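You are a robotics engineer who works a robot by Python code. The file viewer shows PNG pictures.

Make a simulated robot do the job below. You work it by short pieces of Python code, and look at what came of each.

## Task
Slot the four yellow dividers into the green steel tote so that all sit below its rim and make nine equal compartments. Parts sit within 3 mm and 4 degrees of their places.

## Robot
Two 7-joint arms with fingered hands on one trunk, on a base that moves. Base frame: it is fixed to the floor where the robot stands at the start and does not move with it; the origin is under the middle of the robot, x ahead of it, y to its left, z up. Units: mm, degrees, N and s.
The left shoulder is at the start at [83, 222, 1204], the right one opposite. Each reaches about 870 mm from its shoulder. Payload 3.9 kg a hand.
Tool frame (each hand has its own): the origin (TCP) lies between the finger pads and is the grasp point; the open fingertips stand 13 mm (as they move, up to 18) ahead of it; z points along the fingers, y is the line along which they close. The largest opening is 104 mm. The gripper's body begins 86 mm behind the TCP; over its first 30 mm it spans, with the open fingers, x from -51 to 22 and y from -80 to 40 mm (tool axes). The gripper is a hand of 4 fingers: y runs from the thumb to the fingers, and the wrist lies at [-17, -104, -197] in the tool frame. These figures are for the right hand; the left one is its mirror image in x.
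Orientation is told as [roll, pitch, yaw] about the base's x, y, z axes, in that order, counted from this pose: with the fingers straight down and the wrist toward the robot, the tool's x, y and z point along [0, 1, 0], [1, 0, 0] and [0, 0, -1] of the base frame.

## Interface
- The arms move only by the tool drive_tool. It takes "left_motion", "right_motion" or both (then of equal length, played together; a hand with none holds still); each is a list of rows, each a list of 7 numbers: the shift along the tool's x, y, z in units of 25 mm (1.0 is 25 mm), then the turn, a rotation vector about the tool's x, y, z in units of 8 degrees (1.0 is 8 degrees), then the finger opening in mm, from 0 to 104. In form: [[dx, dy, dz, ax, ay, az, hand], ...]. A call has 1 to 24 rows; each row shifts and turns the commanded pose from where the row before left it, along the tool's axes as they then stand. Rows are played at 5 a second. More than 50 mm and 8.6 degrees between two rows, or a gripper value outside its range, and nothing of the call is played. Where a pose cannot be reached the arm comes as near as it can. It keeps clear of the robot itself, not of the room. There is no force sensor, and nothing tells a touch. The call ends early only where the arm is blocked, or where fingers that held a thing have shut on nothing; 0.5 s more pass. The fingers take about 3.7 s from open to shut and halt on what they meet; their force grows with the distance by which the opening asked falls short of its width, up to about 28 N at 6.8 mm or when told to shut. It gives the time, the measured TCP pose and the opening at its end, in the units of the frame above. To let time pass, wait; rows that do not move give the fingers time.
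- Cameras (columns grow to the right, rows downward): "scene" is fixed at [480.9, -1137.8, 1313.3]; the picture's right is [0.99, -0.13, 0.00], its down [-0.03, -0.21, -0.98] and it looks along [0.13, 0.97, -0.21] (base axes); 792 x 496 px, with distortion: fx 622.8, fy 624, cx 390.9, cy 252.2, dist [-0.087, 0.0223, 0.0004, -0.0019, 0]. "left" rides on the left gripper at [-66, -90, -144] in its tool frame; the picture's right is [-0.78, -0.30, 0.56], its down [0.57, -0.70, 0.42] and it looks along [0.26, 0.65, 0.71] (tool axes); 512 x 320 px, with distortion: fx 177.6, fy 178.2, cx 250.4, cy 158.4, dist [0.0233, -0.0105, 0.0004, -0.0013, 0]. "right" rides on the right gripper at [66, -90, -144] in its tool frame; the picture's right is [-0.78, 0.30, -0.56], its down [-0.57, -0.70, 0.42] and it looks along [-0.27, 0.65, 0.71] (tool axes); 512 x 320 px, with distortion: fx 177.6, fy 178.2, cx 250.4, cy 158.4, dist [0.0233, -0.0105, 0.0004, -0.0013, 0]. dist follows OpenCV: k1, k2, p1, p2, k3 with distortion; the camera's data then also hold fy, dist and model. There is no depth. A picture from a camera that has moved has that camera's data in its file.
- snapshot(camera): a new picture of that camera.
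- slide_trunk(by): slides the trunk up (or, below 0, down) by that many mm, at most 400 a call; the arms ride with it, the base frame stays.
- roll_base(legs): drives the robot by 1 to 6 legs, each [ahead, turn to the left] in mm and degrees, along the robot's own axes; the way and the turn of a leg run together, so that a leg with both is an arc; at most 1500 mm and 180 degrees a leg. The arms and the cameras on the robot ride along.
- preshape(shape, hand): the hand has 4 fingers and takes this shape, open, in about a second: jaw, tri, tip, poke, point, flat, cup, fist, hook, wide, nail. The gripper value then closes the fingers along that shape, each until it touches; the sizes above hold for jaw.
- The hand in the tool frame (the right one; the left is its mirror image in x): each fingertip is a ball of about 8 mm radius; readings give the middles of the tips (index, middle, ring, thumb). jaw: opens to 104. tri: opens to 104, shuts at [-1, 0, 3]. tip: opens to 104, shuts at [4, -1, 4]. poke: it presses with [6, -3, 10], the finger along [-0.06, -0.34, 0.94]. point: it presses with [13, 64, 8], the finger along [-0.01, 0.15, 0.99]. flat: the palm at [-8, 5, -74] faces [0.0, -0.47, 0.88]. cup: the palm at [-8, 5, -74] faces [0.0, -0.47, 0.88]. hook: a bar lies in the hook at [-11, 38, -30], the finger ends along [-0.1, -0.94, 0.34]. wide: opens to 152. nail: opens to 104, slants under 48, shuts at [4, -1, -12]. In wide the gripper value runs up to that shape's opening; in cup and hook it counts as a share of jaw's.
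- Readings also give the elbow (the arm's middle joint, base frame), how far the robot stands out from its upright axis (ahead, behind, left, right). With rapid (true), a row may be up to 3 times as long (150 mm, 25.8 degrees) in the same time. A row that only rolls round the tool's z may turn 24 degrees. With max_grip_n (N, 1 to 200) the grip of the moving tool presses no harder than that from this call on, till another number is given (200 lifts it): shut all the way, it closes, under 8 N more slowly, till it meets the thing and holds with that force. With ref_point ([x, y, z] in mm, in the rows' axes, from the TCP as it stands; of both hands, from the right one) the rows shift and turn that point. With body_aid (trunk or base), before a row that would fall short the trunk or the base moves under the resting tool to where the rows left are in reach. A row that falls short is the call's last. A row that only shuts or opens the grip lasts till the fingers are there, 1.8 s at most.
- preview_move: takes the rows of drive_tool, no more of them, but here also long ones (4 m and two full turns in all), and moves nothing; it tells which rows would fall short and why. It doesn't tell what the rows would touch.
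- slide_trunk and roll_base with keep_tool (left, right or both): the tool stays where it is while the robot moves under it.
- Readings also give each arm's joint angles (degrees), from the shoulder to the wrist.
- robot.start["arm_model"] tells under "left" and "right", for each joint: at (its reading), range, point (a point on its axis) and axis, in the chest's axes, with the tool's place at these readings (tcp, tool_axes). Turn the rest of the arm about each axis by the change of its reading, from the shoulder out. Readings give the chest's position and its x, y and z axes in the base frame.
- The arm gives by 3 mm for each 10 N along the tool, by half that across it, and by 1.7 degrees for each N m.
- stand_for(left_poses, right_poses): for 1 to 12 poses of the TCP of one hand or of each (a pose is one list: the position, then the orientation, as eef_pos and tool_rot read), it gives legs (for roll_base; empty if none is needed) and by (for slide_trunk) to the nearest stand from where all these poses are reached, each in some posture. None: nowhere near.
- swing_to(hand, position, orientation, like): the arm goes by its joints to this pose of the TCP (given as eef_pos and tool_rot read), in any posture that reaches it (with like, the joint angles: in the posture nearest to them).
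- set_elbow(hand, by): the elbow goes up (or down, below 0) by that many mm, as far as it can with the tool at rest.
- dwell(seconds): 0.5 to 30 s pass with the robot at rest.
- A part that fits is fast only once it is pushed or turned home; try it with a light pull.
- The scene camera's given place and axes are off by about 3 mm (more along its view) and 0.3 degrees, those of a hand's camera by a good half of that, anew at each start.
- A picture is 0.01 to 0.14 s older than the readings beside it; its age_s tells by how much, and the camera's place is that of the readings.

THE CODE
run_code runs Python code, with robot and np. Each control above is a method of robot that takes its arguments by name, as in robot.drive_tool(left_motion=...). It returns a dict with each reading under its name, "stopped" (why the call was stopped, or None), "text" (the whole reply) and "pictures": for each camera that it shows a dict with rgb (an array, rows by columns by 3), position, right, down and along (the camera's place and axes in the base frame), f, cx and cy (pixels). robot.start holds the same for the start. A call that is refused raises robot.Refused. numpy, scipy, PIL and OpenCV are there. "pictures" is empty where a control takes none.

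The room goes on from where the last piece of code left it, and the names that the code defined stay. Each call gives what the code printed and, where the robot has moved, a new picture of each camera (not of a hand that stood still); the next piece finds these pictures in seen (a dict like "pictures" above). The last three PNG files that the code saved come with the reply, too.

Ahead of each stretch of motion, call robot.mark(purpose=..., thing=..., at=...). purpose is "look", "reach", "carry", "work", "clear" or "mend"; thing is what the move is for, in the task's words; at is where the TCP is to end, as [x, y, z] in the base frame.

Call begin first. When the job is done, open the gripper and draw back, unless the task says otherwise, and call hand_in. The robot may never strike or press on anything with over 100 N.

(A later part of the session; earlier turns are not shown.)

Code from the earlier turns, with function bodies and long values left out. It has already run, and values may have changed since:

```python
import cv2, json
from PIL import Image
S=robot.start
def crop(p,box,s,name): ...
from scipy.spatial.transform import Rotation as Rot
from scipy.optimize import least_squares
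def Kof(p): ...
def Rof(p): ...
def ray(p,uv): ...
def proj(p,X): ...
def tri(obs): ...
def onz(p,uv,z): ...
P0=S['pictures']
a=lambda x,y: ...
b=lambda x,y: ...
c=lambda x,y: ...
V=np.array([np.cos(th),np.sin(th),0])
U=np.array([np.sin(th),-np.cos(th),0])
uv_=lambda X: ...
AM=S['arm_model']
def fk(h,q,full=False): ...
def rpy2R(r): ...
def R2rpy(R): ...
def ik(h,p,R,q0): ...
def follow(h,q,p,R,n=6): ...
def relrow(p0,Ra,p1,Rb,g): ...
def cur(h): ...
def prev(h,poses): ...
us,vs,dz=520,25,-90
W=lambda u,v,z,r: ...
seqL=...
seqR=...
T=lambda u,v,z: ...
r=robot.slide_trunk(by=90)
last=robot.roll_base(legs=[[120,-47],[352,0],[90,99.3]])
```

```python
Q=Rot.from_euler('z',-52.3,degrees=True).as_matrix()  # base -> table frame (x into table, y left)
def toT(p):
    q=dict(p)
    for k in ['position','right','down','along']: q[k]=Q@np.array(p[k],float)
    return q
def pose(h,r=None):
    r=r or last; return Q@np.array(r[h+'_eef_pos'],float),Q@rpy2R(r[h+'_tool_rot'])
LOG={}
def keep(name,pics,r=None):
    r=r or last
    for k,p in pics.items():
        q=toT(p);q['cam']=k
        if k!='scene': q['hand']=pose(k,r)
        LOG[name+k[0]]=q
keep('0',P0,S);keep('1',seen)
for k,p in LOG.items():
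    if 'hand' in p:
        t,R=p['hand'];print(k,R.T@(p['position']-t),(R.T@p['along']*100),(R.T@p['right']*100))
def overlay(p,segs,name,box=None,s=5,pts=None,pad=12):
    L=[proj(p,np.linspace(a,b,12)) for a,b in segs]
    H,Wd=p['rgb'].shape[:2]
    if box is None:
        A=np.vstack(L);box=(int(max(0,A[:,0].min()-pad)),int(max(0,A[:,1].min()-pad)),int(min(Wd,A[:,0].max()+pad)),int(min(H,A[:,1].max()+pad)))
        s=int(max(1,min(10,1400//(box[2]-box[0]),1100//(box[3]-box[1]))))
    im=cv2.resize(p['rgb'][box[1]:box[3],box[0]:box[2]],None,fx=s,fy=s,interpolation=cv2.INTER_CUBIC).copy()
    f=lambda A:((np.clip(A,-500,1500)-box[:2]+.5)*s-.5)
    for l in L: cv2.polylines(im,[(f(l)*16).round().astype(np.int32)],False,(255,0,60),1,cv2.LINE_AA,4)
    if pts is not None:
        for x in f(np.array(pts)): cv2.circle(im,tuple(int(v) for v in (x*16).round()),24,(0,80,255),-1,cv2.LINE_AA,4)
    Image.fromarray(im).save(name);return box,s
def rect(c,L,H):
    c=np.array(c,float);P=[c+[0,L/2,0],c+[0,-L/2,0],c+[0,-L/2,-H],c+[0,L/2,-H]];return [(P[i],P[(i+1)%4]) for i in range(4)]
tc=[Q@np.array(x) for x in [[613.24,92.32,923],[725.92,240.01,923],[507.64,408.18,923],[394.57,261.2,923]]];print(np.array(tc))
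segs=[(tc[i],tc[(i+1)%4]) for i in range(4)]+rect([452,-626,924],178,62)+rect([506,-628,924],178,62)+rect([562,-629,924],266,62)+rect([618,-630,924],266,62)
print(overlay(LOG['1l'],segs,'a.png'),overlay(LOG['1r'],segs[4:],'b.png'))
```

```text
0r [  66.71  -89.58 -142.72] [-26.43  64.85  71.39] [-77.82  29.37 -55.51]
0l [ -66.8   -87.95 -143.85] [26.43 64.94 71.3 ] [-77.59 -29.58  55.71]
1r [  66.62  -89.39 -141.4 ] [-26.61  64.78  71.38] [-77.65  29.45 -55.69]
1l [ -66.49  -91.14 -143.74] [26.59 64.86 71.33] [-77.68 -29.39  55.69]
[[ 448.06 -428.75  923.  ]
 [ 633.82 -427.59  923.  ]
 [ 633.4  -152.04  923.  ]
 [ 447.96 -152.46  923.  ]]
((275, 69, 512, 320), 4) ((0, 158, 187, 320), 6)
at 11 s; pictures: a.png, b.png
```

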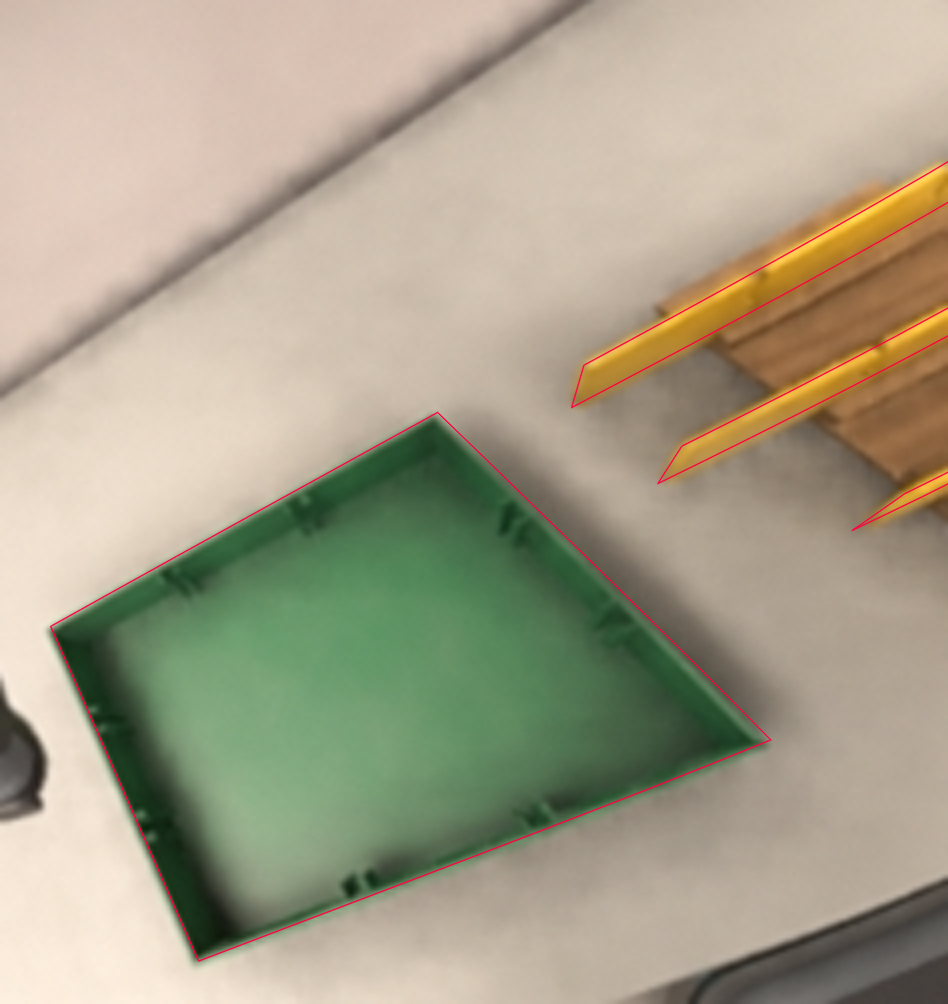

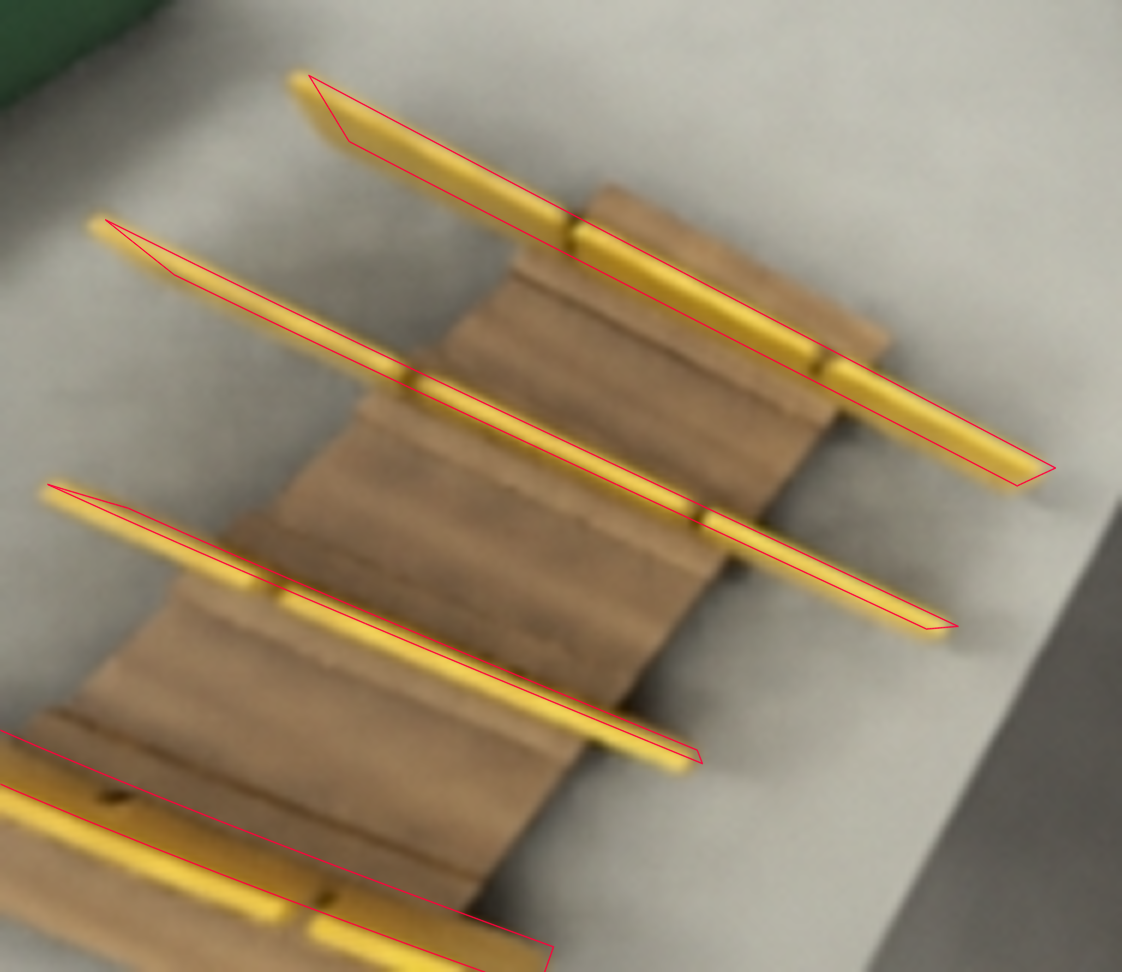

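```python
from scipy.interpolate import make_interp_spline
def RT(r): return rpy2R(r)   # orientation in the table frame
CMD={};GR={'left':104.,'right':104.};HIST={'left':[],'right':[]}
for h in ['left','right']: CMD[h]=(pose(h)[0],RT([0,0,0.65]))
def mark(purpose,thing,p): robot.mark(purpose=purpose,thing=thing,at=[float(round(x,1)) for x in Q.T@np.array(p,float)])
def curve(P,rad):
    P=[np.array(p,float) for p in P];out=[P[0]]
    for i in range(1,len(P)-1):
        a=P[i-1]-P[i];b=P[i+1]-P[i];la=np.linalg.norm(a);lb=np.linalg.norm(b)
        A=P[i]+a/la*min(rad,la/2);B=P[i]+b/lb*min(rad,lb/2)
        for s in np.linspace(0,1,12): out.append((1-s)**2*A+2*s*(1-s)*P[i]+s*s*B)
    out.append(P[-1]);out=np.array(out);d=np.r_[0,np.cumsum(np.linalg.norm(np.diff(out,axis=0),axis=1))]
    return lambda s:np.array([np.interp(s*d[-1],d,out[:,k]) for k in range(3)]),d[-1]
def ease(n):
    w=np.minimum(np.minimum(np.arange(n)+.6,n-np.arange(n)-.4),max(1,n/4));return np.cumsum(w)/w.sum()
def path(h,pts,R1=None,g=None,n=10,rad=40,rwin=(0,1),gwin=(0,1),start=None):
    p0,Ra,g0=start if start is not None else (*CMD[h],GR[h]);R1=Ra if R1 is None else R1;g=g0 if g is None else g
    f,L=curve([p0]+list(pts),rad);rv=Rot.from_matrix(R1@Ra.T).as_rotvec();out=[]
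    for i,s in enumerate(ease(n)):
        k=np.clip((s-rwin[0])/(rwin[1]-rwin[0]),0,1);kg=np.clip(((i+1)/n-gwin[0])/(gwin[1]-gwin[0]),0,1)
        out.append((f(s),Rot.from_rotvec(rv*k).as_matrix()@Ra,g0+(g-g0)*kg))
    return out
def torows(h,ps):
    p,R=CMD[h];rows=[]
    for p1,R1,g in ps: rows.append([float(x) for x in relrow(p,R,p1,R1,g)]);p,R=np.array(p1,float),R1
    return rows
def status(hs=('left','right')):
    for h in hs:
        p,R=pose(h);print(h,'meas',p,R2rpy(R),'| meas-cmd',p-CMD[h][0],np.degrees(Rot.from_matrix(R@CMD[h][1].T).as_rotvec()),'grip',last[h+'_grip_width'],'q',last[h+'_joint angles'],'\n  tips',last[h+'_fingertips'])
    print('t',last['t'],'stopped',last['stopped'],'chest',last['chest position'])
def go(left=None,right=None,check=False,**kw):
    global last
    m={h:ps for h,ps in [('left',left),('right',right)] if ps is not None}
    args={h+'_motion':torows(h,ps) for h,ps in m.items()}
    if check: 
        print('max step',[(np.linalg.norm(np.array(r)[:,:3],axis=1).max()*25,np.linalg.norm(np.array(r)[:,3:6],axis=1).max()*8) for r in args.values()]);t=robot.preview_move(**args)['text'];print(t.split('\n')[0]);return 'every row' in t
    last=robot.drive_tool(**args,**kw)
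    for h,ps in m.items():
        CMD[h]=(np.array(ps[-1][0],float),ps[-1][1]);GR[h]=ps[-1][2];HIST[h].append((CMD[h],pose(h)))
    status(m.keys())
    if last['stopped']: print(last['text'])
def snap(name,cams=('left','right','scene')):
    for k in cams:
        r=robot.snapshot(camera=k);keep(name,{k:r['pictures'][k]})
        if k!='scene': LOG[name+k[0]]['cmd']=CMD[k]
tgt=[616.5,-636,962]
ps=path('left',[[610,-625,1030],tgt],RT([0,0,0]),36,n=17,rad=60,gwin=(0,.8))
if go(left=ps,check=True):
    mark('reach','first long yellow divider',tgt);go(left=ps);snap('2')
```

```text
max step [(np.float64(39.952992735204944), np.float64(0.05018165304268853))]
every row is in reach
left meas [ 615.59 -635.41  961.1 ] [-0.2  0.   0.2] | meas-cmd [-0.91  0.59 -0.9 ] [-0.2 -0.   0.2] grip 36.4 q [58.3, 14.6, -70.8, 84.8, 22.5, -80.6, 81.2] 
  tips [[-9.7, 26.1, 3.6], [11.3, 26.3, 4.0], [31.5, 26.5, 0.1], [-0.7, -26.8, 2.5]]
t 14.4 stopped None chest [436.0, -302.1, 1288.1]
at 14 s; pictures: scene, left
```

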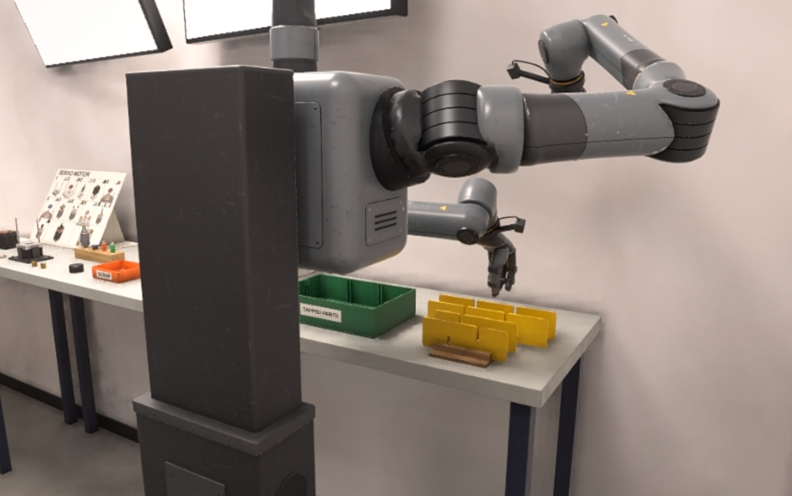

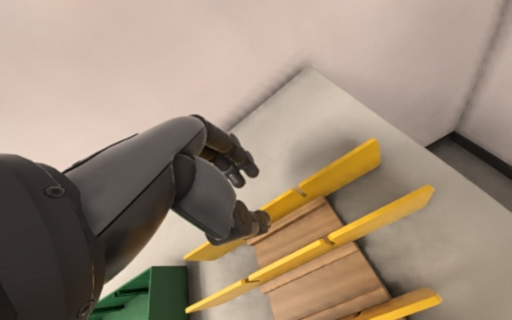

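```python
p=LOG['2l'];overlay(p,[],'a.png',(170,120,460,320),5)
print(p['rgb'][145:182,350]);print(p['position'],p['hand'][1].T@(p['position']-p['hand'][0]),toT(seen['left'])['position'],np.std(p['rgb'].astype(float)-seen['left']['rgb']))
overlay(p,[],'b.png',(80,250,200,320),10)
```

```text
[[126 114 102]
 [124 112 100]
 [123 111  98]
 [122 109  93]
 [125 108  86]
 [136 111  73]
 [165 131  68]
 [193 149  61]
 [205 155  49]
 [210 158  43]
 [208 155  39]
 [197 144  30]
 [189 137  25]
 [188 137  26]
 [187 136  26]
 [186 135  27]
 [186 134  27]
 [187 137  29]
 [187 136  28]
 [186 136  28]
 [187 136  28]
 [186 136  28]
 [187 137  30]
 [184 135  29]
 [184 134  29]
 [183 133  29]
 [181 132  30]
 [178 130  30]
 [172 125  28]
 [171 124  30]
 [169 122  31]
 [166 120  31]
 [163 118  30]
 [161 116  30]
 [161 117  34]
 [156 116  42]
 [138 105  48]]
[ 526.37 -701.97 1105.  ] [ -66.75  -89.46 -143.67] [ 526.37 -701.97 1105.  ] 1.2457655134886645
at 14 s; pictures: a.png, b.png
```

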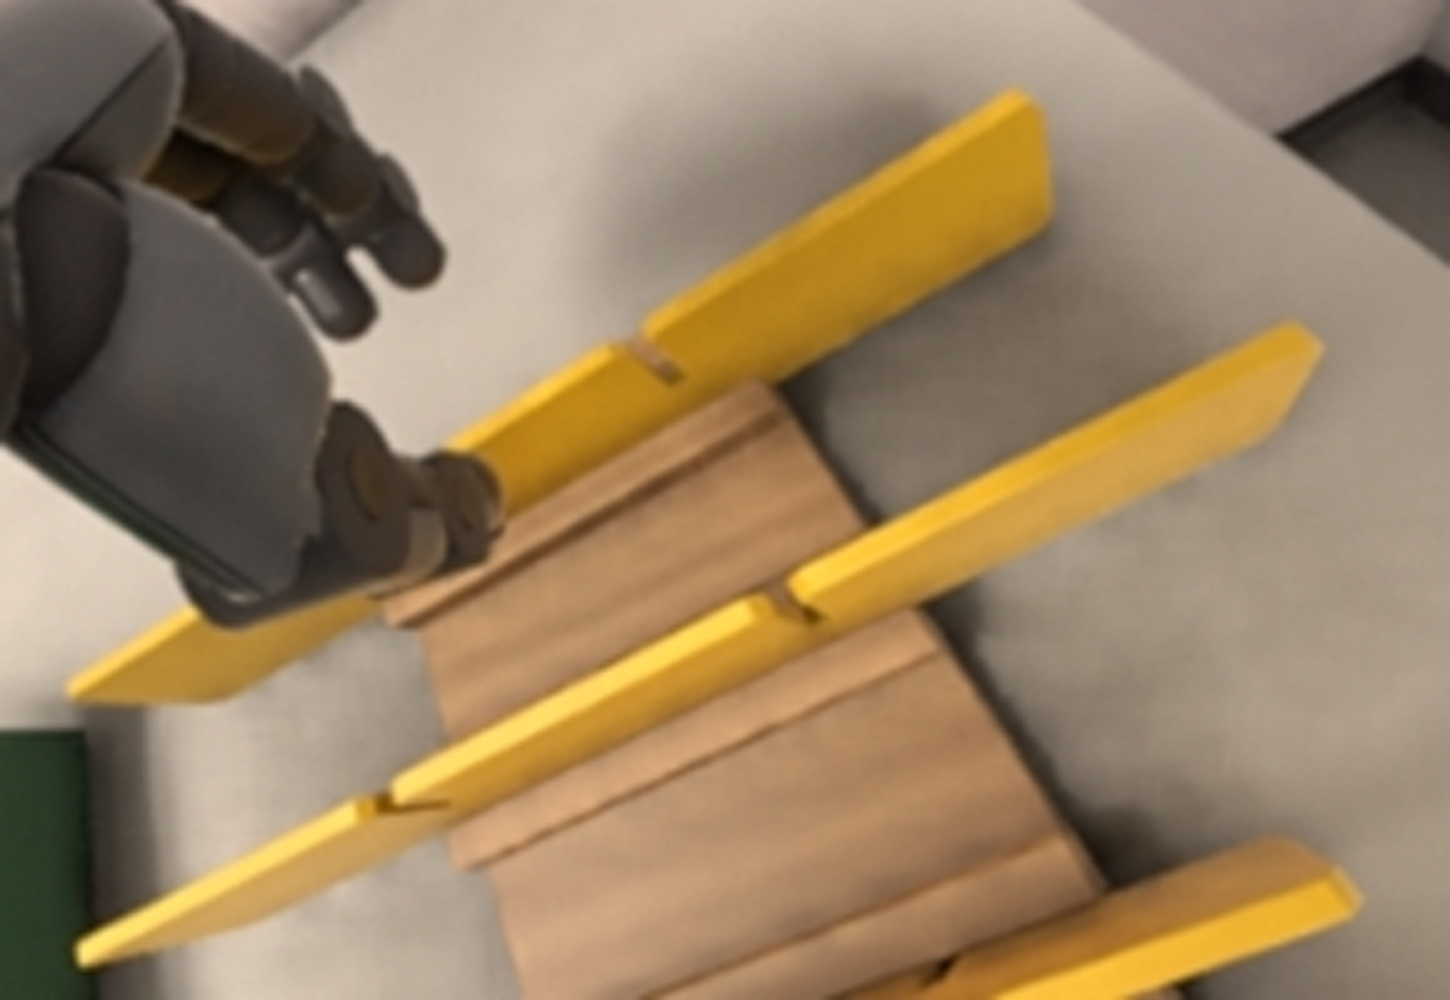

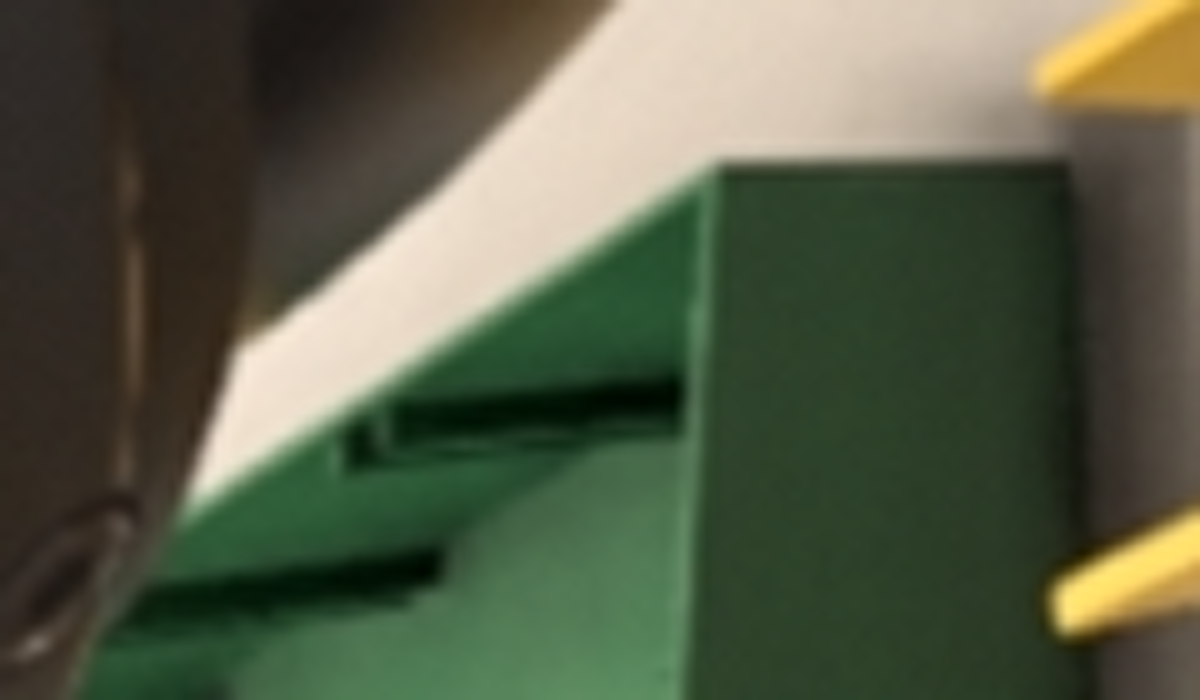

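```python
from scipy.ndimage import map_coordinates, spline_filter
import itertools
def isY(c): return (c[...,0]>85)&(c[...,2]<0.52*c[...,0])&(c[...,1]>0.66*c[...,0])&(c[...,1]<0.97*c[...,0])&(c[...,2]<0.62*c[...,1])
def isG(c): return (c[...,1]>1.1*c[...,0])&(c[...,1]>1.1*c[...,2])
def isDark(c): return (c.max(-1)<105)&~isG(c)
def samp(p,xy):
    if 'spl' not in p: p['spl']=[spline_filter(p['rgb'][...,k].astype(float)) for k in range(3)]
    return np.stack([map_coordinates(p['spl'][k],[xy[...,1],xy[...,0]],prefilter=False,mode='mirror') for k in range(3)],-1)
def objR(o): return Rot.from_rotvec(np.radians(o['r'])).as_matrix()@o['R0']
DIM={'tote':np.array([186.,276,68]),'long':np.array([6.,266,62]),'short':np.array([6.,176,62])}
def opt(o,n,D=None): return o['c']+(np.array(n,float)*(DIM[o['k']] if D is None else D))@objR(o).T   # n in [-.5,.5]x[-.5,.5]x[-1,0]
LO=np.array([-.5,-.5,-1]);HI=np.array([.5,.5,0])
def edges(o,cpos,sil=True):
    c=objR(o).T@(cpos-o['c'])/DIM[o['k']];E=[]
    for ax in range(3):
        i,j=[k for k in range(3) if k!=ax]
        for si,sj in itertools.product([0,1],[0,1]):
            vi=c[i]>HI[i] if si else c[i]<LO[i];vj=c[j]>HI[j] if sj else c[j]<LO[j]
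            if (vi!=vj) or (not sil and vi and vj):
                a=LO.copy();a[i]=(HI if si else LO)[i];a[j]=(HI if sj else LO)[j];b=a.copy();b[ax]=HI[ax];E.append((a,b,ax))
    return E
def measure(p,o,rng=3.,w=2.2):
    out=[];H,Wd=p['rgb'].shape[:2];D=DIM[o['k']];test=isG if o['k']=='tote' else isY
    cen=proj(p,opt(o,[0,0,-.5]))[0]
    for a,b,ax in edges(o,p['position']):
        if D[ax]<20: continue
        m=7/D[ax];s=np.linspace(m,1-m,300);N=a+np.outer(s,b-a);X=opt(o,N)
        cc=(X-p['position'])@Rof(p).T;ok=(cc[:,2]>20)&(np.hypot(cc[:,0],cc[:,1])<1.9*cc[:,2])
        N=N[ok];X=X[ok]
        if len(N)<3: continue
        uv=proj(p,X);d=np.r_[0,np.cumsum(np.linalg.norm(np.diff(uv,axis=0),axis=1))]
        if d[-1]<3: continue
        idx=np.searchsorted(d,np.arange(0,d[-1],2.));tg=np.gradient(uv,axis=0);tg/=np.linalg.norm(tg,axis=1)[:,None]
        inw=proj(p,X+(opt(o,[0,0,-.5])-X)*0.01)-uv
        for i in idx:
            if not(5<uv[i,0]<Wd-6 and 5<uv[i,1]<H-6): continue
            t=tg[i];n=np.array([t[1],-t[0]]);n=-n if n@inw[i]>0 else n
            ss=np.arange(-rng-w,rng+w+.01,.1);C=samp(p,uv[i]+ss[:,None,None]*n+np.array([-.7,0,.7])[None,:,None]*t).mean(1)
            y=test(C);tr=np.where(y[:-1]&~y[1:])[0];tr=tr[np.abs(ss[tr])<rng+.5]
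            if not len(tr): continue
            e=ss[tr[np.argmin(np.abs(ss[tr]))]];good=True
            for it in range(4):
                F=np.array([np.interp(e-w,ss,C[:,k]) for k in range(3)]);B=np.array([np.interp(e+w,ss,C[:,k]) for k in range(3)])
                al=(C-B)@(F-B)/max(1,(F-B)@(F-B));cr=np.where((al[:-1]>=.5)&(al[1:]<.5))[0]
                if not len(cr): good=False;break
                k=cr[np.argmin(np.abs(ss[cr]-e))];e=ss[k]+.1*(al[k]-.5)/(al[k]-al[k+1])
            if not good or abs(e)>rng or not test(F) or test(B) or np.linalg.norm(F-B)<40: continue
            if o['k']=='tote' and (isY(B) or isDark(B) or B[2]<.6*B[0]): continue
            if o['k']!='tote' and o.get('rack') and N[i,2]<-.99 and abs(N[i,1]*D[1])<70: continue
            if o['k']!='tote' and isDark(B) and B.max()<85: continue
            out.append((N[i],uv[i]+e*n,n))
    return [np.array(x) for x in zip(*out)] if out else None
def adj(p,d):
    q=dict(p);Rr=Rot.from_rotvec(np.radians(d[3:])).as_matrix();q['position']=p['position']+d[:3]
    for k in ['right','down','along']: q[k]=Rr@p[k]
    return q
MOUNT={k:np.zeros(6) for k in ['left','right','scene']};VIEW={}
def cam(n,M=None,Vw=None):
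    p=LOG[n];samp(p,np.zeros((1,2)));m=(M or MOUNT)[p['cam']];R=Rof(p).T
    d=np.r_[R@m[:3],R@m[3:]]
    if p['cam']!='scene': d=d+(Vw or VIEW).get(n,np.zeros(6))
    return adj(p,d)
def mk(k,c,yaw=0,**kw): return dict(k=k,c=np.array(c,float),r=np.zeros(3),R0=Rot.from_euler('z',yaw,degrees=True).as_matrix(),**kw)
OB={'tote':mk('tote',[540.7,-290.2,923]),'A':mk('long',[616.5,-627,924],rack=1),'B':mk('long',[561,-627,924],rack=1),'S2':mk('short',[505,-626,924],rack=1),'S1':mk('short',[450,-625,924],rack=1)}
def bundle(pairs,rngs=(3,2,1.5),dims=True,mount=True,fixed=(),sig=.6,vs=(.7,.1),verbose=True):
    views=sorted({v for v,o in pairs if v[-1]!='s'});obs=sorted({o for v,o in pairs if o not in fixed})
    for rng in rngs:
        Ms=[(v,o,measure(cam(v),OB[o],rng)) for v,o in pairs];Ms=[m for m in Ms if m[2] is not None]
        x0=np.concatenate([np.r_[OB[o]['c'],OB[o]['r']] for o in obs]+[VIEW.get(v,np.zeros(6)) for v in views]+([MOUNT[k] for k in MOUNT] if mount else [])+([np.r_[DIM['tote'],DIM['long'],DIM['short'][1]]] if dims else []))
        def put(x):
            i=0;pr=[]
            for o in obs: OB[o]['c']=x[i:i+3].copy();OB[o]['r']=x[i+3:i+6].copy();pr+=[x[i+3:i+6]/([.03,.03,20] if OB[o]['k']=='tote' else [.1,3,5] if OB[o].get('rack') else [20,20,20]),(x[i:i+3]-x0[i:i+3])/30];i+=6
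            for v in views: VIEW[v]=x[i:i+6].copy();pr.append(x[i:i+6]/np.repeat(vs,3));i+=6
            if mount:
                for k in MOUNT: MOUNT[k]=x[i:i+6].copy();pr.append(x[i:i+6]/([2.5,2.5,5,.25,.25,.25] if k=='scene' else [1.3,1.3,2.5,.15,.15,.15]));i+=6
            if dims: DIM['tote']=x[i:i+3].copy();DIM['long']=x[i+3:i+6].copy();DIM['short']=np.array([x[i+3],x[i+6],x[i+5]]);pr.append((x[i:]-x0[i:])/10)
            return np.concatenate(pr)
        def res():
            C={v:cam(v) for v in {m[0] for m in Ms}}
            return [((proj(C[v],opt(OB[o],m[0]))-m[1])*m[2]).sum(1) for v,o,m in Ms]
        def f(x):
            pr=put(x);r=np.concatenate(res());c=.25*rng
            return np.r_[np.sign(r)*c*np.sqrt(np.log1p((r/c)**2))/sig,pr]
        r=least_squares(lambda d:f(x0+d),np.zeros_like(x0),max_nfev=15,x_scale='jac');put(x0+r.x)
    sd=np.sqrt(np.diag(np.linalg.inv(r.jac.T@r.jac)))
    if verbose:
        print([(v,o,len(e),round(float(np.median(e)),2),round(float(1.48*np.median(np.abs(e))),2)) for (v,o,m),e in zip(Ms,res())])
        for i,o in enumerate(obs): print(o,OB[o]['c'],Rot.from_matrix(objR(OB[o])).as_euler('xyz',degrees=True),'sd',sd[6*i:6*i+6])
        print({v:VIEW[v] for v in views[-6:]})
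        if mount: print(MOUNT)
        if dims: print(DIM,sd[-7:])
    return Ms
def show(v,obs,name,Ms=None,**kw):
    p=cam(v);segs=[(opt(OB[o],a),opt(OB[o],b)) for o in obs for a,b,ax in edges(OB[o],p['position'],False)]
    pts=[m[1] for vv,o,m in (Ms or []) if vv==v]
    return overlay(p,segs+kw.pop('extra',[]),name,pts=np.vstack(pts) if pts else None,**kw)
PAIRS=[(v,'tote') for v in ['0s','0l','1l','2l','0r','1r']]+[(v,o) for v in ['0s','0l','0r','1l','1r','2l'] for o in ['A','B','S1','S2']]
import time;t0=time.time();Ms=bundle(PAIRS);print(time.time()-t0)
show('2l',['A','B'],'a.png',Ms);show('0l',['tote','A','B','S1','S2'],'b.png',Ms);show('0s',['tote','A','B','S1','S2'],'c.png',Ms)
```

```text
[('0s', 'tote', 145, -0.02, 0.11), ('0l', 'tote', 202, 0.01, 0.21), ('1l', 'tote', 176, 0.06, 0.18), ('2l', 'tote', 44, -0.08, 0.14), ('0r', 'tote', 4, -0.08, 0.13), ('1r', 'tote', 12, -0.02, 0.13), ('0s', 'A', 68, -0.01, 0.12), ('0s', 'B', 26, -0.04, 0.13), ('0s', 'S1', 20, -0.04, 0.09), ('0s', 'S2', 5, 0.01, 0.12), ('0l', 'A', 59, 0.53, 0.93), ('0l', 'B', 46, -0.0, 0.39), ('0l', 'S1', 9, -0.2, 0.3), ('0l', 'S2', 24, -0.06, 0.49), ('0r', 'A', 77, 0.02, 0.08), ('0r', 'B', 34, 0.0, 0.16), ('0r', 'S1', 25, 0.16, 0.32), ('0r', 'S2', 15, 0.02, 0.14), ('1l', 'A', 46, -0.16, 0.3), ('1l', 'B', 31, -0.07, 0.14), ('1l', 'S2', 9, 0.16, 0.24), ('1r', 'A', 101, 0.01, 0.07), ('1r', 'B', 79, 0.02, 0.07), ('1r', 'S1', 24, 0.03, 0.11), ('1r', 'S2', 61, 0.01, 0.11), ('2l', 'A', 134, -0.03, 0.1), ('2l', 'B', 179, -0.01, 0.1), ('2l', 'S2', 22, 0.01, 0.09)]
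A [ 614.39 -628.42  926.72] [-0.    0.29 -0.09] sd [0.98 0.93 1.57 0.08 0.28 0.11]
B [ 559.08 -628.28  926.76] [ 0.06 -0.25 -0.12] sd [0.95 0.94 1.6  0.09 0.26 0.1 ]
S1 [ 448.83 -627.98  926.89] [ 0.01  0.43 -0.  ] sd [0.98 0.94 1.59 0.1  0.79 0.26]
S2 [ 503.99 -628.39  926.79] [ 0.01  0.2  -0.11] sd [0.94 0.92 1.73 0.1  0.28 0.13]
tote [ 540.28 -289.43  924.85] [-0.01 -0.   -0.17] sd [0.94 0.91 1.6  0.03 0.03 0.11]
{'0l': array([-0.24,  0.45,  0.16,  0.05,  0.07,  0.06]), '0r': array([-0.18, -0.28,  0.25, -0.07, -0.  , -0.04]), '1l': array([ 0.25, -0.29, -0.05,  0.05, -0.04, -0.13]), '1r': array([-0.13,  0.04, -0.08,  0.02,  0.06,  0.03]), '2l': array([ 0.16,  0.05, -0.33, -0.05, -0.03,  0.  ])}
{'left': array([0.95, 0.27, 0.63, 0.07, 0.11, 0.09]), 'right': array([ 1.03,  0.31, -0.86, -0.03,  0.04, -0.02]), 'scene': array([ 0.67, -0.94,  6.33,  0.16, -0.05, -0.35])}
{'tote': array([183.13, 274.47,  64.02]), 'long': array([  4.46, 265.03,  56.79]), 'short': array([  4.46, 174.89,  56.79])} [0.4  0.59 0.42 0.22 0.63 0.53 0.56]
9.335057973861694
at 14 s; pictures: a.png, b.png, c.png
```

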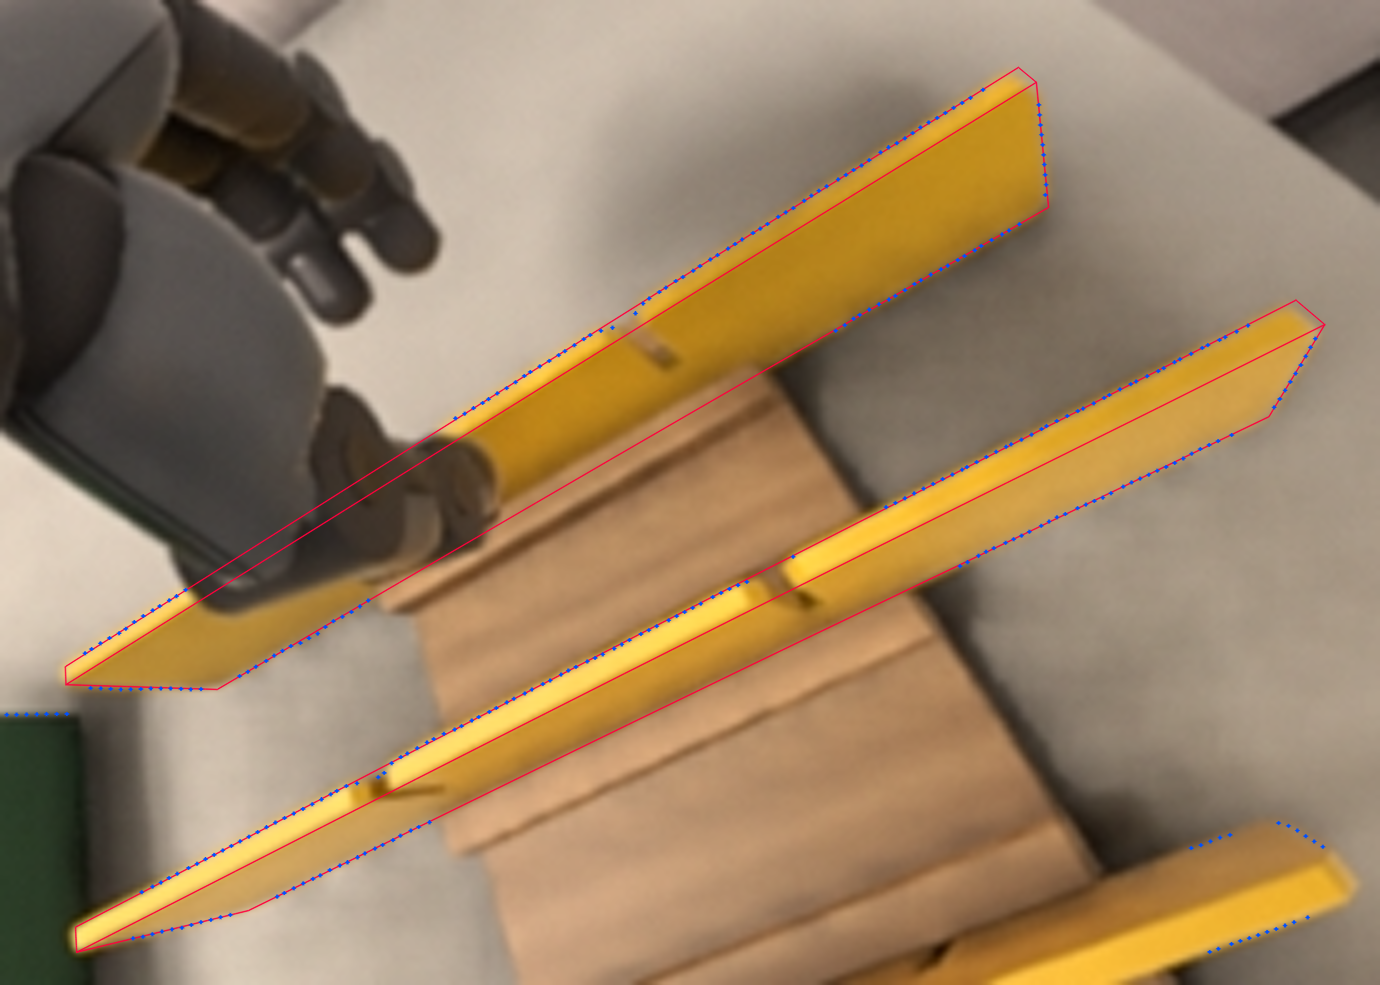

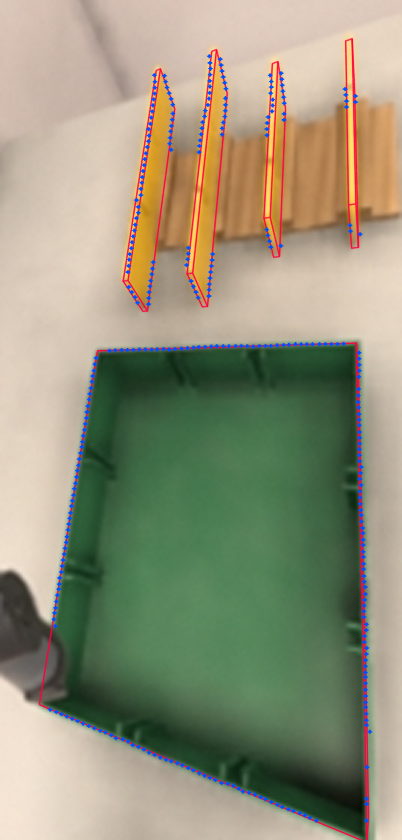

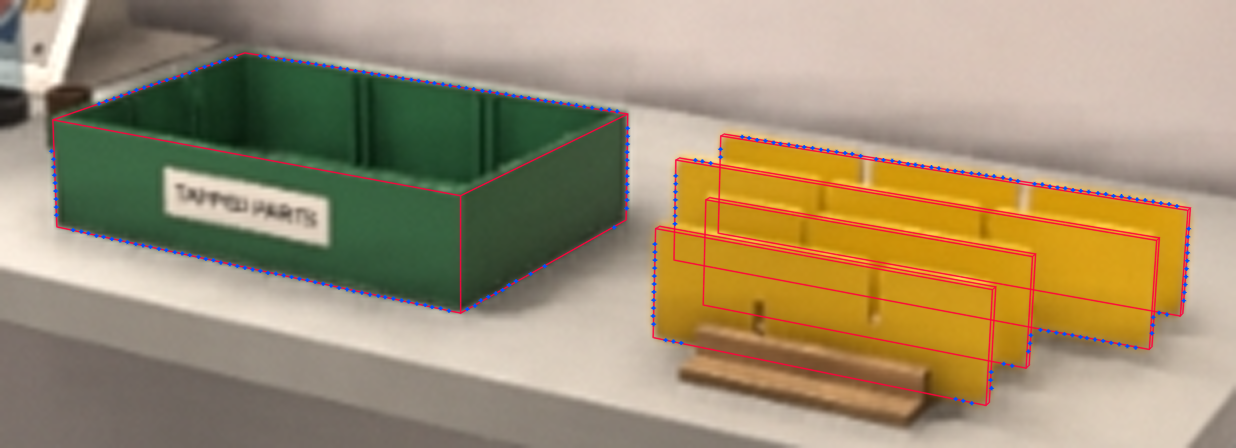

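```python
p=LOG['2l'];print(p['rgb'][260:273,158:166].mean(1))
print(p['rgb'][250:275,280]);print(LOG['0l']['rgb'][110,302:320])
from scipy.special import erf
# slanted-edge profile of the dark wrist against the wall / tote side against the table
def prof(v,o,k):
    c=cam(v);a,b,ax=edges(OB[o],c['position'])[k];uv=proj(c,opt(OB[o],np.linspace(a+(b-a)*.15,a+(b-a)*.85,400)))
    return uv
def esf(p,box,ch):
    im=p['rgb'][box[1]:box[3],box[0]:box[2],ch].astype(float);ys=np.arange(im.shape[0]);e=[]
    for x in range(im.shape[1]):
        g=np.abs(np.diff(im[:,x]));k=g.argmax();w=g[k-3:k+4];e.append((w*(ys[k-3:k+4]+.5)).sum()/w.sum())
    xs=np.arange(im.shape[1]);e=np.polyval(np.polyfit(xs,e,2),xs);d=(ys[:,None]-e).ravel();v=im.ravel()
    return np.array([v[np.abs(d-s)<.2].mean() for s in np.arange(-4,4.1,.5)])
print(esf(p,(100,125,140,160),0));print(esf(p,(470,135,500,162),0))
```

```text
[[214.62 198.88 180.38]
 [212.88 197.12 178.38]
 [211.12 195.25 176.62]
 [210.38 195.12 176.5 ]
 [208.5  196.12 177.25]
 [175.62 169.5  150.88]
 [ 93.12  97.12  77.5 ]
 [ 49.    62.62  41.38]
 [ 48.12  67.    44.  ]
 [ 45.75  66.12  42.75]
 [ 45.62  66.    42.38]
 [ 45.75  65.75  42.38]
 [ 45.62  66.    42.62]]
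[[191 149 106]
 [190 148 106]
 [187 144 104]
 [182 140 101]
 [180 138  99]
 [176 134  96]
 [174 132  92]
 [166 123  75]
 [175 131  65]
 [226 183  93]
 [255 217 109]
 [255 223 106]
 [255 222 103]
 [255 219 102]
 [246 199  87]
 [216 163  56]
 [204 147  46]
 [204 146  48]
 [204 147  51]
 [200 143  49]
 [194 138  48]
 [186 131  47]
 [179 126  48]
 [172 121  51]
 [161 114  54]]
[[217 200 181]
 [213 197 178]
 [210 193 174]
 [209 191 171]
 [208 186 158]
 [214 185 135]
 [238 199 114]
 [253 207  94]
 [224 173  52]
 [202 149  31]
 [188 134  23]
 [190 136  30]
 [191 137  37]
 [186 134  45]
 [181 129  56]
 [182 131  72]
 [179 130  79]
 [147 101  56]]
[228.29 229.24 230.18 229.94 225.35 211.65 185.12 143.35 110.24  90.76 105.82 129.88 152.65 158.82 160.29 154.88 150.35]
Traceback (most recent call last):
  File "code12", line 14, in <module>
    print(esf(p,(100,125,140,160),0));print(esf(p,(470,135,500,162),0))
                                            ~~~^^^^^^^^^^^^^^^^^^^^^^^
  File "code12", line 11, in esf
    g=np.abs(np.diff(im[:,x]));k=g.argmax();w=g[k-3:k+4];e.append((w*(ys[k-3:k+4]+.5)).sum()/w.sum())
                                                                   ~^^~~~~~~~~~~~~~~~
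ValueError: operands could not be broadcast together with shapes (6,) (7,)
at 14 s; pictures: none, as the robot has not moved
```

```python
tgt=[615.2,-637,910.5]
mark('reach','first long yellow divider',tgt)
ps=path('left',[tgt],RT([0,0,-.2]),26,n=6);ps.append((ps[-1][0],ps[-1][1],0))
go(left=ps);snap('3')
OB['A3']=mk('long',OB['A']['c'],rack=1)
for o in ['B','S2']: OB[o+'3']=mk(OB[o]['k'],OB[o]['c'],rack=1)
Ms=bundle([('3l','A3'),('3r','A3'),('3s','A3'),('3l','B3'),('3r','B3'),('3s','B3'),('3l','tote'),('3r','tote')],dims=False,mount=False,fixed=['tote'])
show('3l',['A3','B3'],'a.png',Ms)
```

```text
left meas [ 614.27 -637.95  910.6 ] [-0.1 -0.1 -0.5] | meas-cmd [-0.93 -0.95  0.1 ] [-0.1 -0.1 -0.3] grip 0.0 q [55.2, 12.5, -74.0, 79.1, 19.1, -74.7, 82.2] 
  tips [[-7.1, 6.1, 2.1], [11.7, 6.0, 4.2], [30.3, 5.8, 0.7], [-0.3, -7.7, 2.2]]
t 17.6 stopped None chest [436.2, -302.1, 1288.1]
[('3l', 'A3', 137, -0.05, 0.16), ('3r', 'A3', 31, 0.14, 0.21), ('3s', 'A3', 59, 0.15, 0.33), ('3l', 'B3', 189, 0.01, 0.14), ('3r', 'B3', 25, -0.05, 0.11), ('3s', 'B3', 27, 0.03, 0.07), ('3l', 'tote', 17, -0.02, 0.1), ('3r', 'tote', 14, 0.11, 0.16)]
A3 [ 614.63 -628.45  927.65] [-0.16  1.17  0.83] sd [0.4  0.34 0.27 0.08 0.26 0.1 ]
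B3 [ 558.89 -628.16  926.65] [ 0.   -0.03 -0.21] sd [0.34 0.35 0.36 0.09 0.13 0.08]
{'3l': array([ 1.15,  0.58, -0.72,  0.09, -0.05, -0.12]), '3r': array([-0.28,  0.03,  0.08,  0.  ,  0.07,  0.03])}
at 18 s; pictures: scene, left, a.png
```

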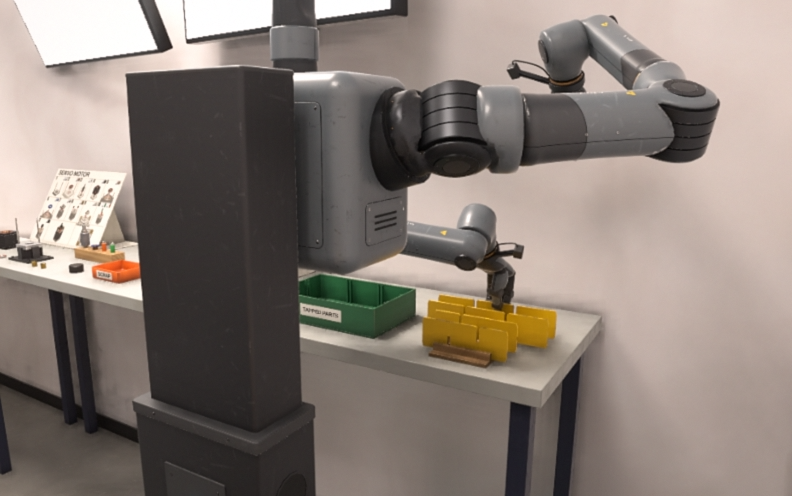

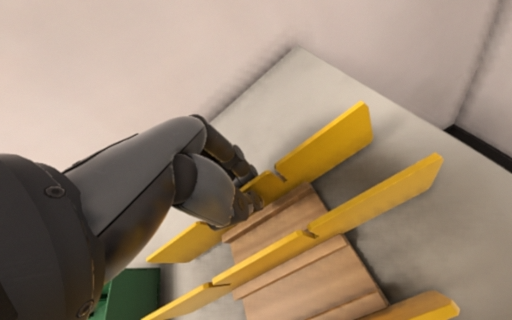

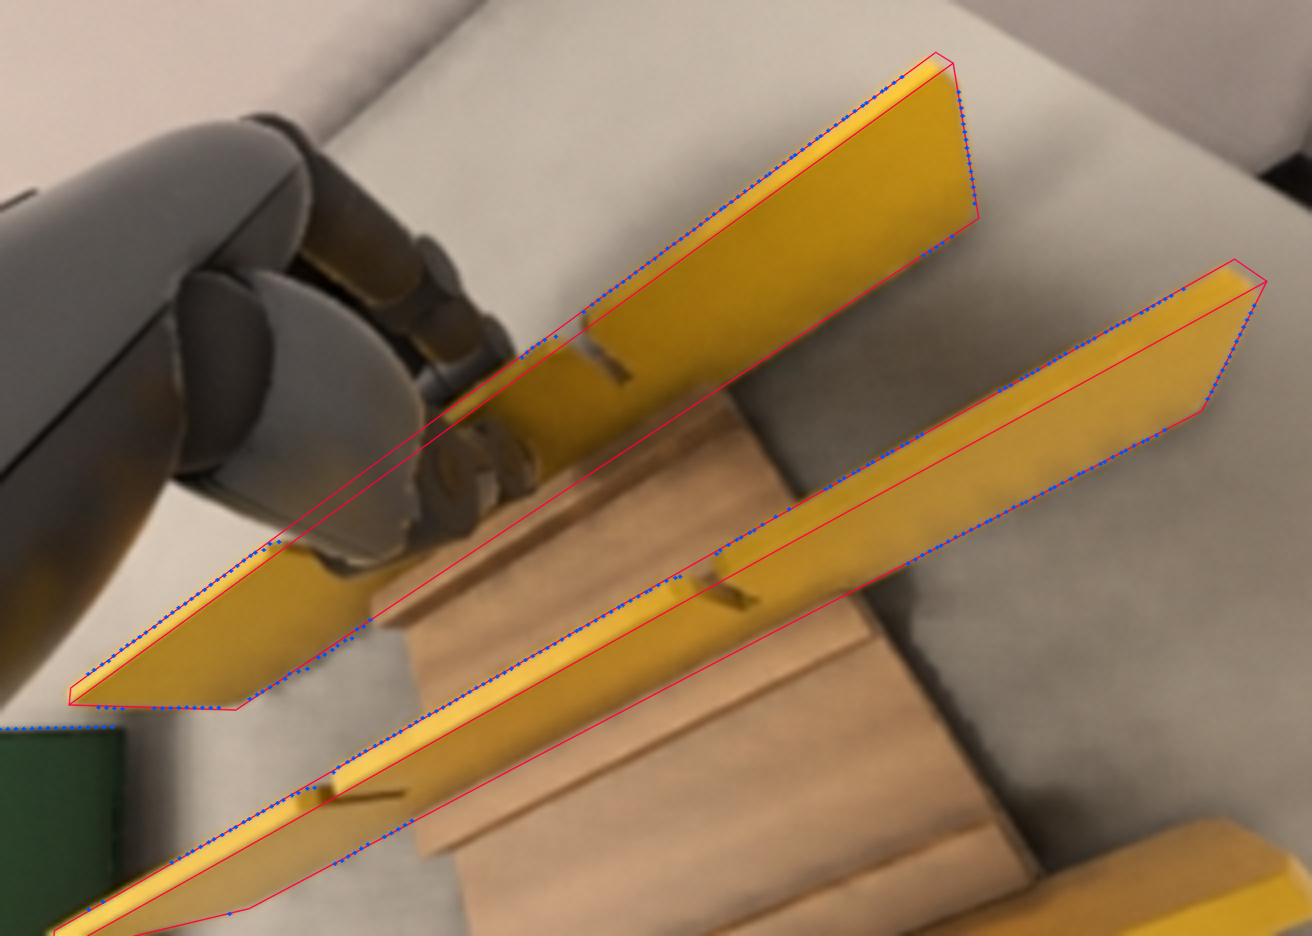

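```python
tgt=[511.5,-298,977]
ps=path('left',[[615.2,-637,1010],[513,-305,1010],tgt],RT([0,0,-1.5]),0,n=22,rad=45,rwin=(.25,.9))
if go(left=ps,check=True):
    mark('carry','first long yellow divider',tgt);go(left=ps);snap('4')
def inhand(o,v):
    c=cam(v);R=Rof(c);return R@(OB[o]['c']-c['position']),R@objR(OB[o])
def fromhand(k,ih,v):
    c=cam(v);R=Rof(c);return dict(k=k,c=c['position']+R.T@ih[0],r=np.zeros(3),R0=R.T@ih[1])
OB['A4']=fromhand('long',inhand('A3','3l'),'4l')
show('4l',['A4','tote'],'a.png')
```

```text
max step [(np.float64(27.275768494482318), np.float64(0.11956521739130459))]
every row is in reach
left meas [ 511.29 -298.18  977.3 ] [ 0.  -0.2 -1.3] | meas-cmd [-0.21 -0.18  0.3 ] [-0.  -0.2  0.2] grip 0.0 q [17.6, 78.4, -45.9, 134.8, 26.3, -60.8, 70.2] 
  tips [[-6.5, 6.7, 4.0], [11.3, 4.6, 3.4], [29.9, 3.2, -0.6], [-0.3, -7.7, 2.2]]
t 22.3 stopped None chest [435.1, -303.4, 1289.4]
at 22 s; pictures: scene, left, a.png
```

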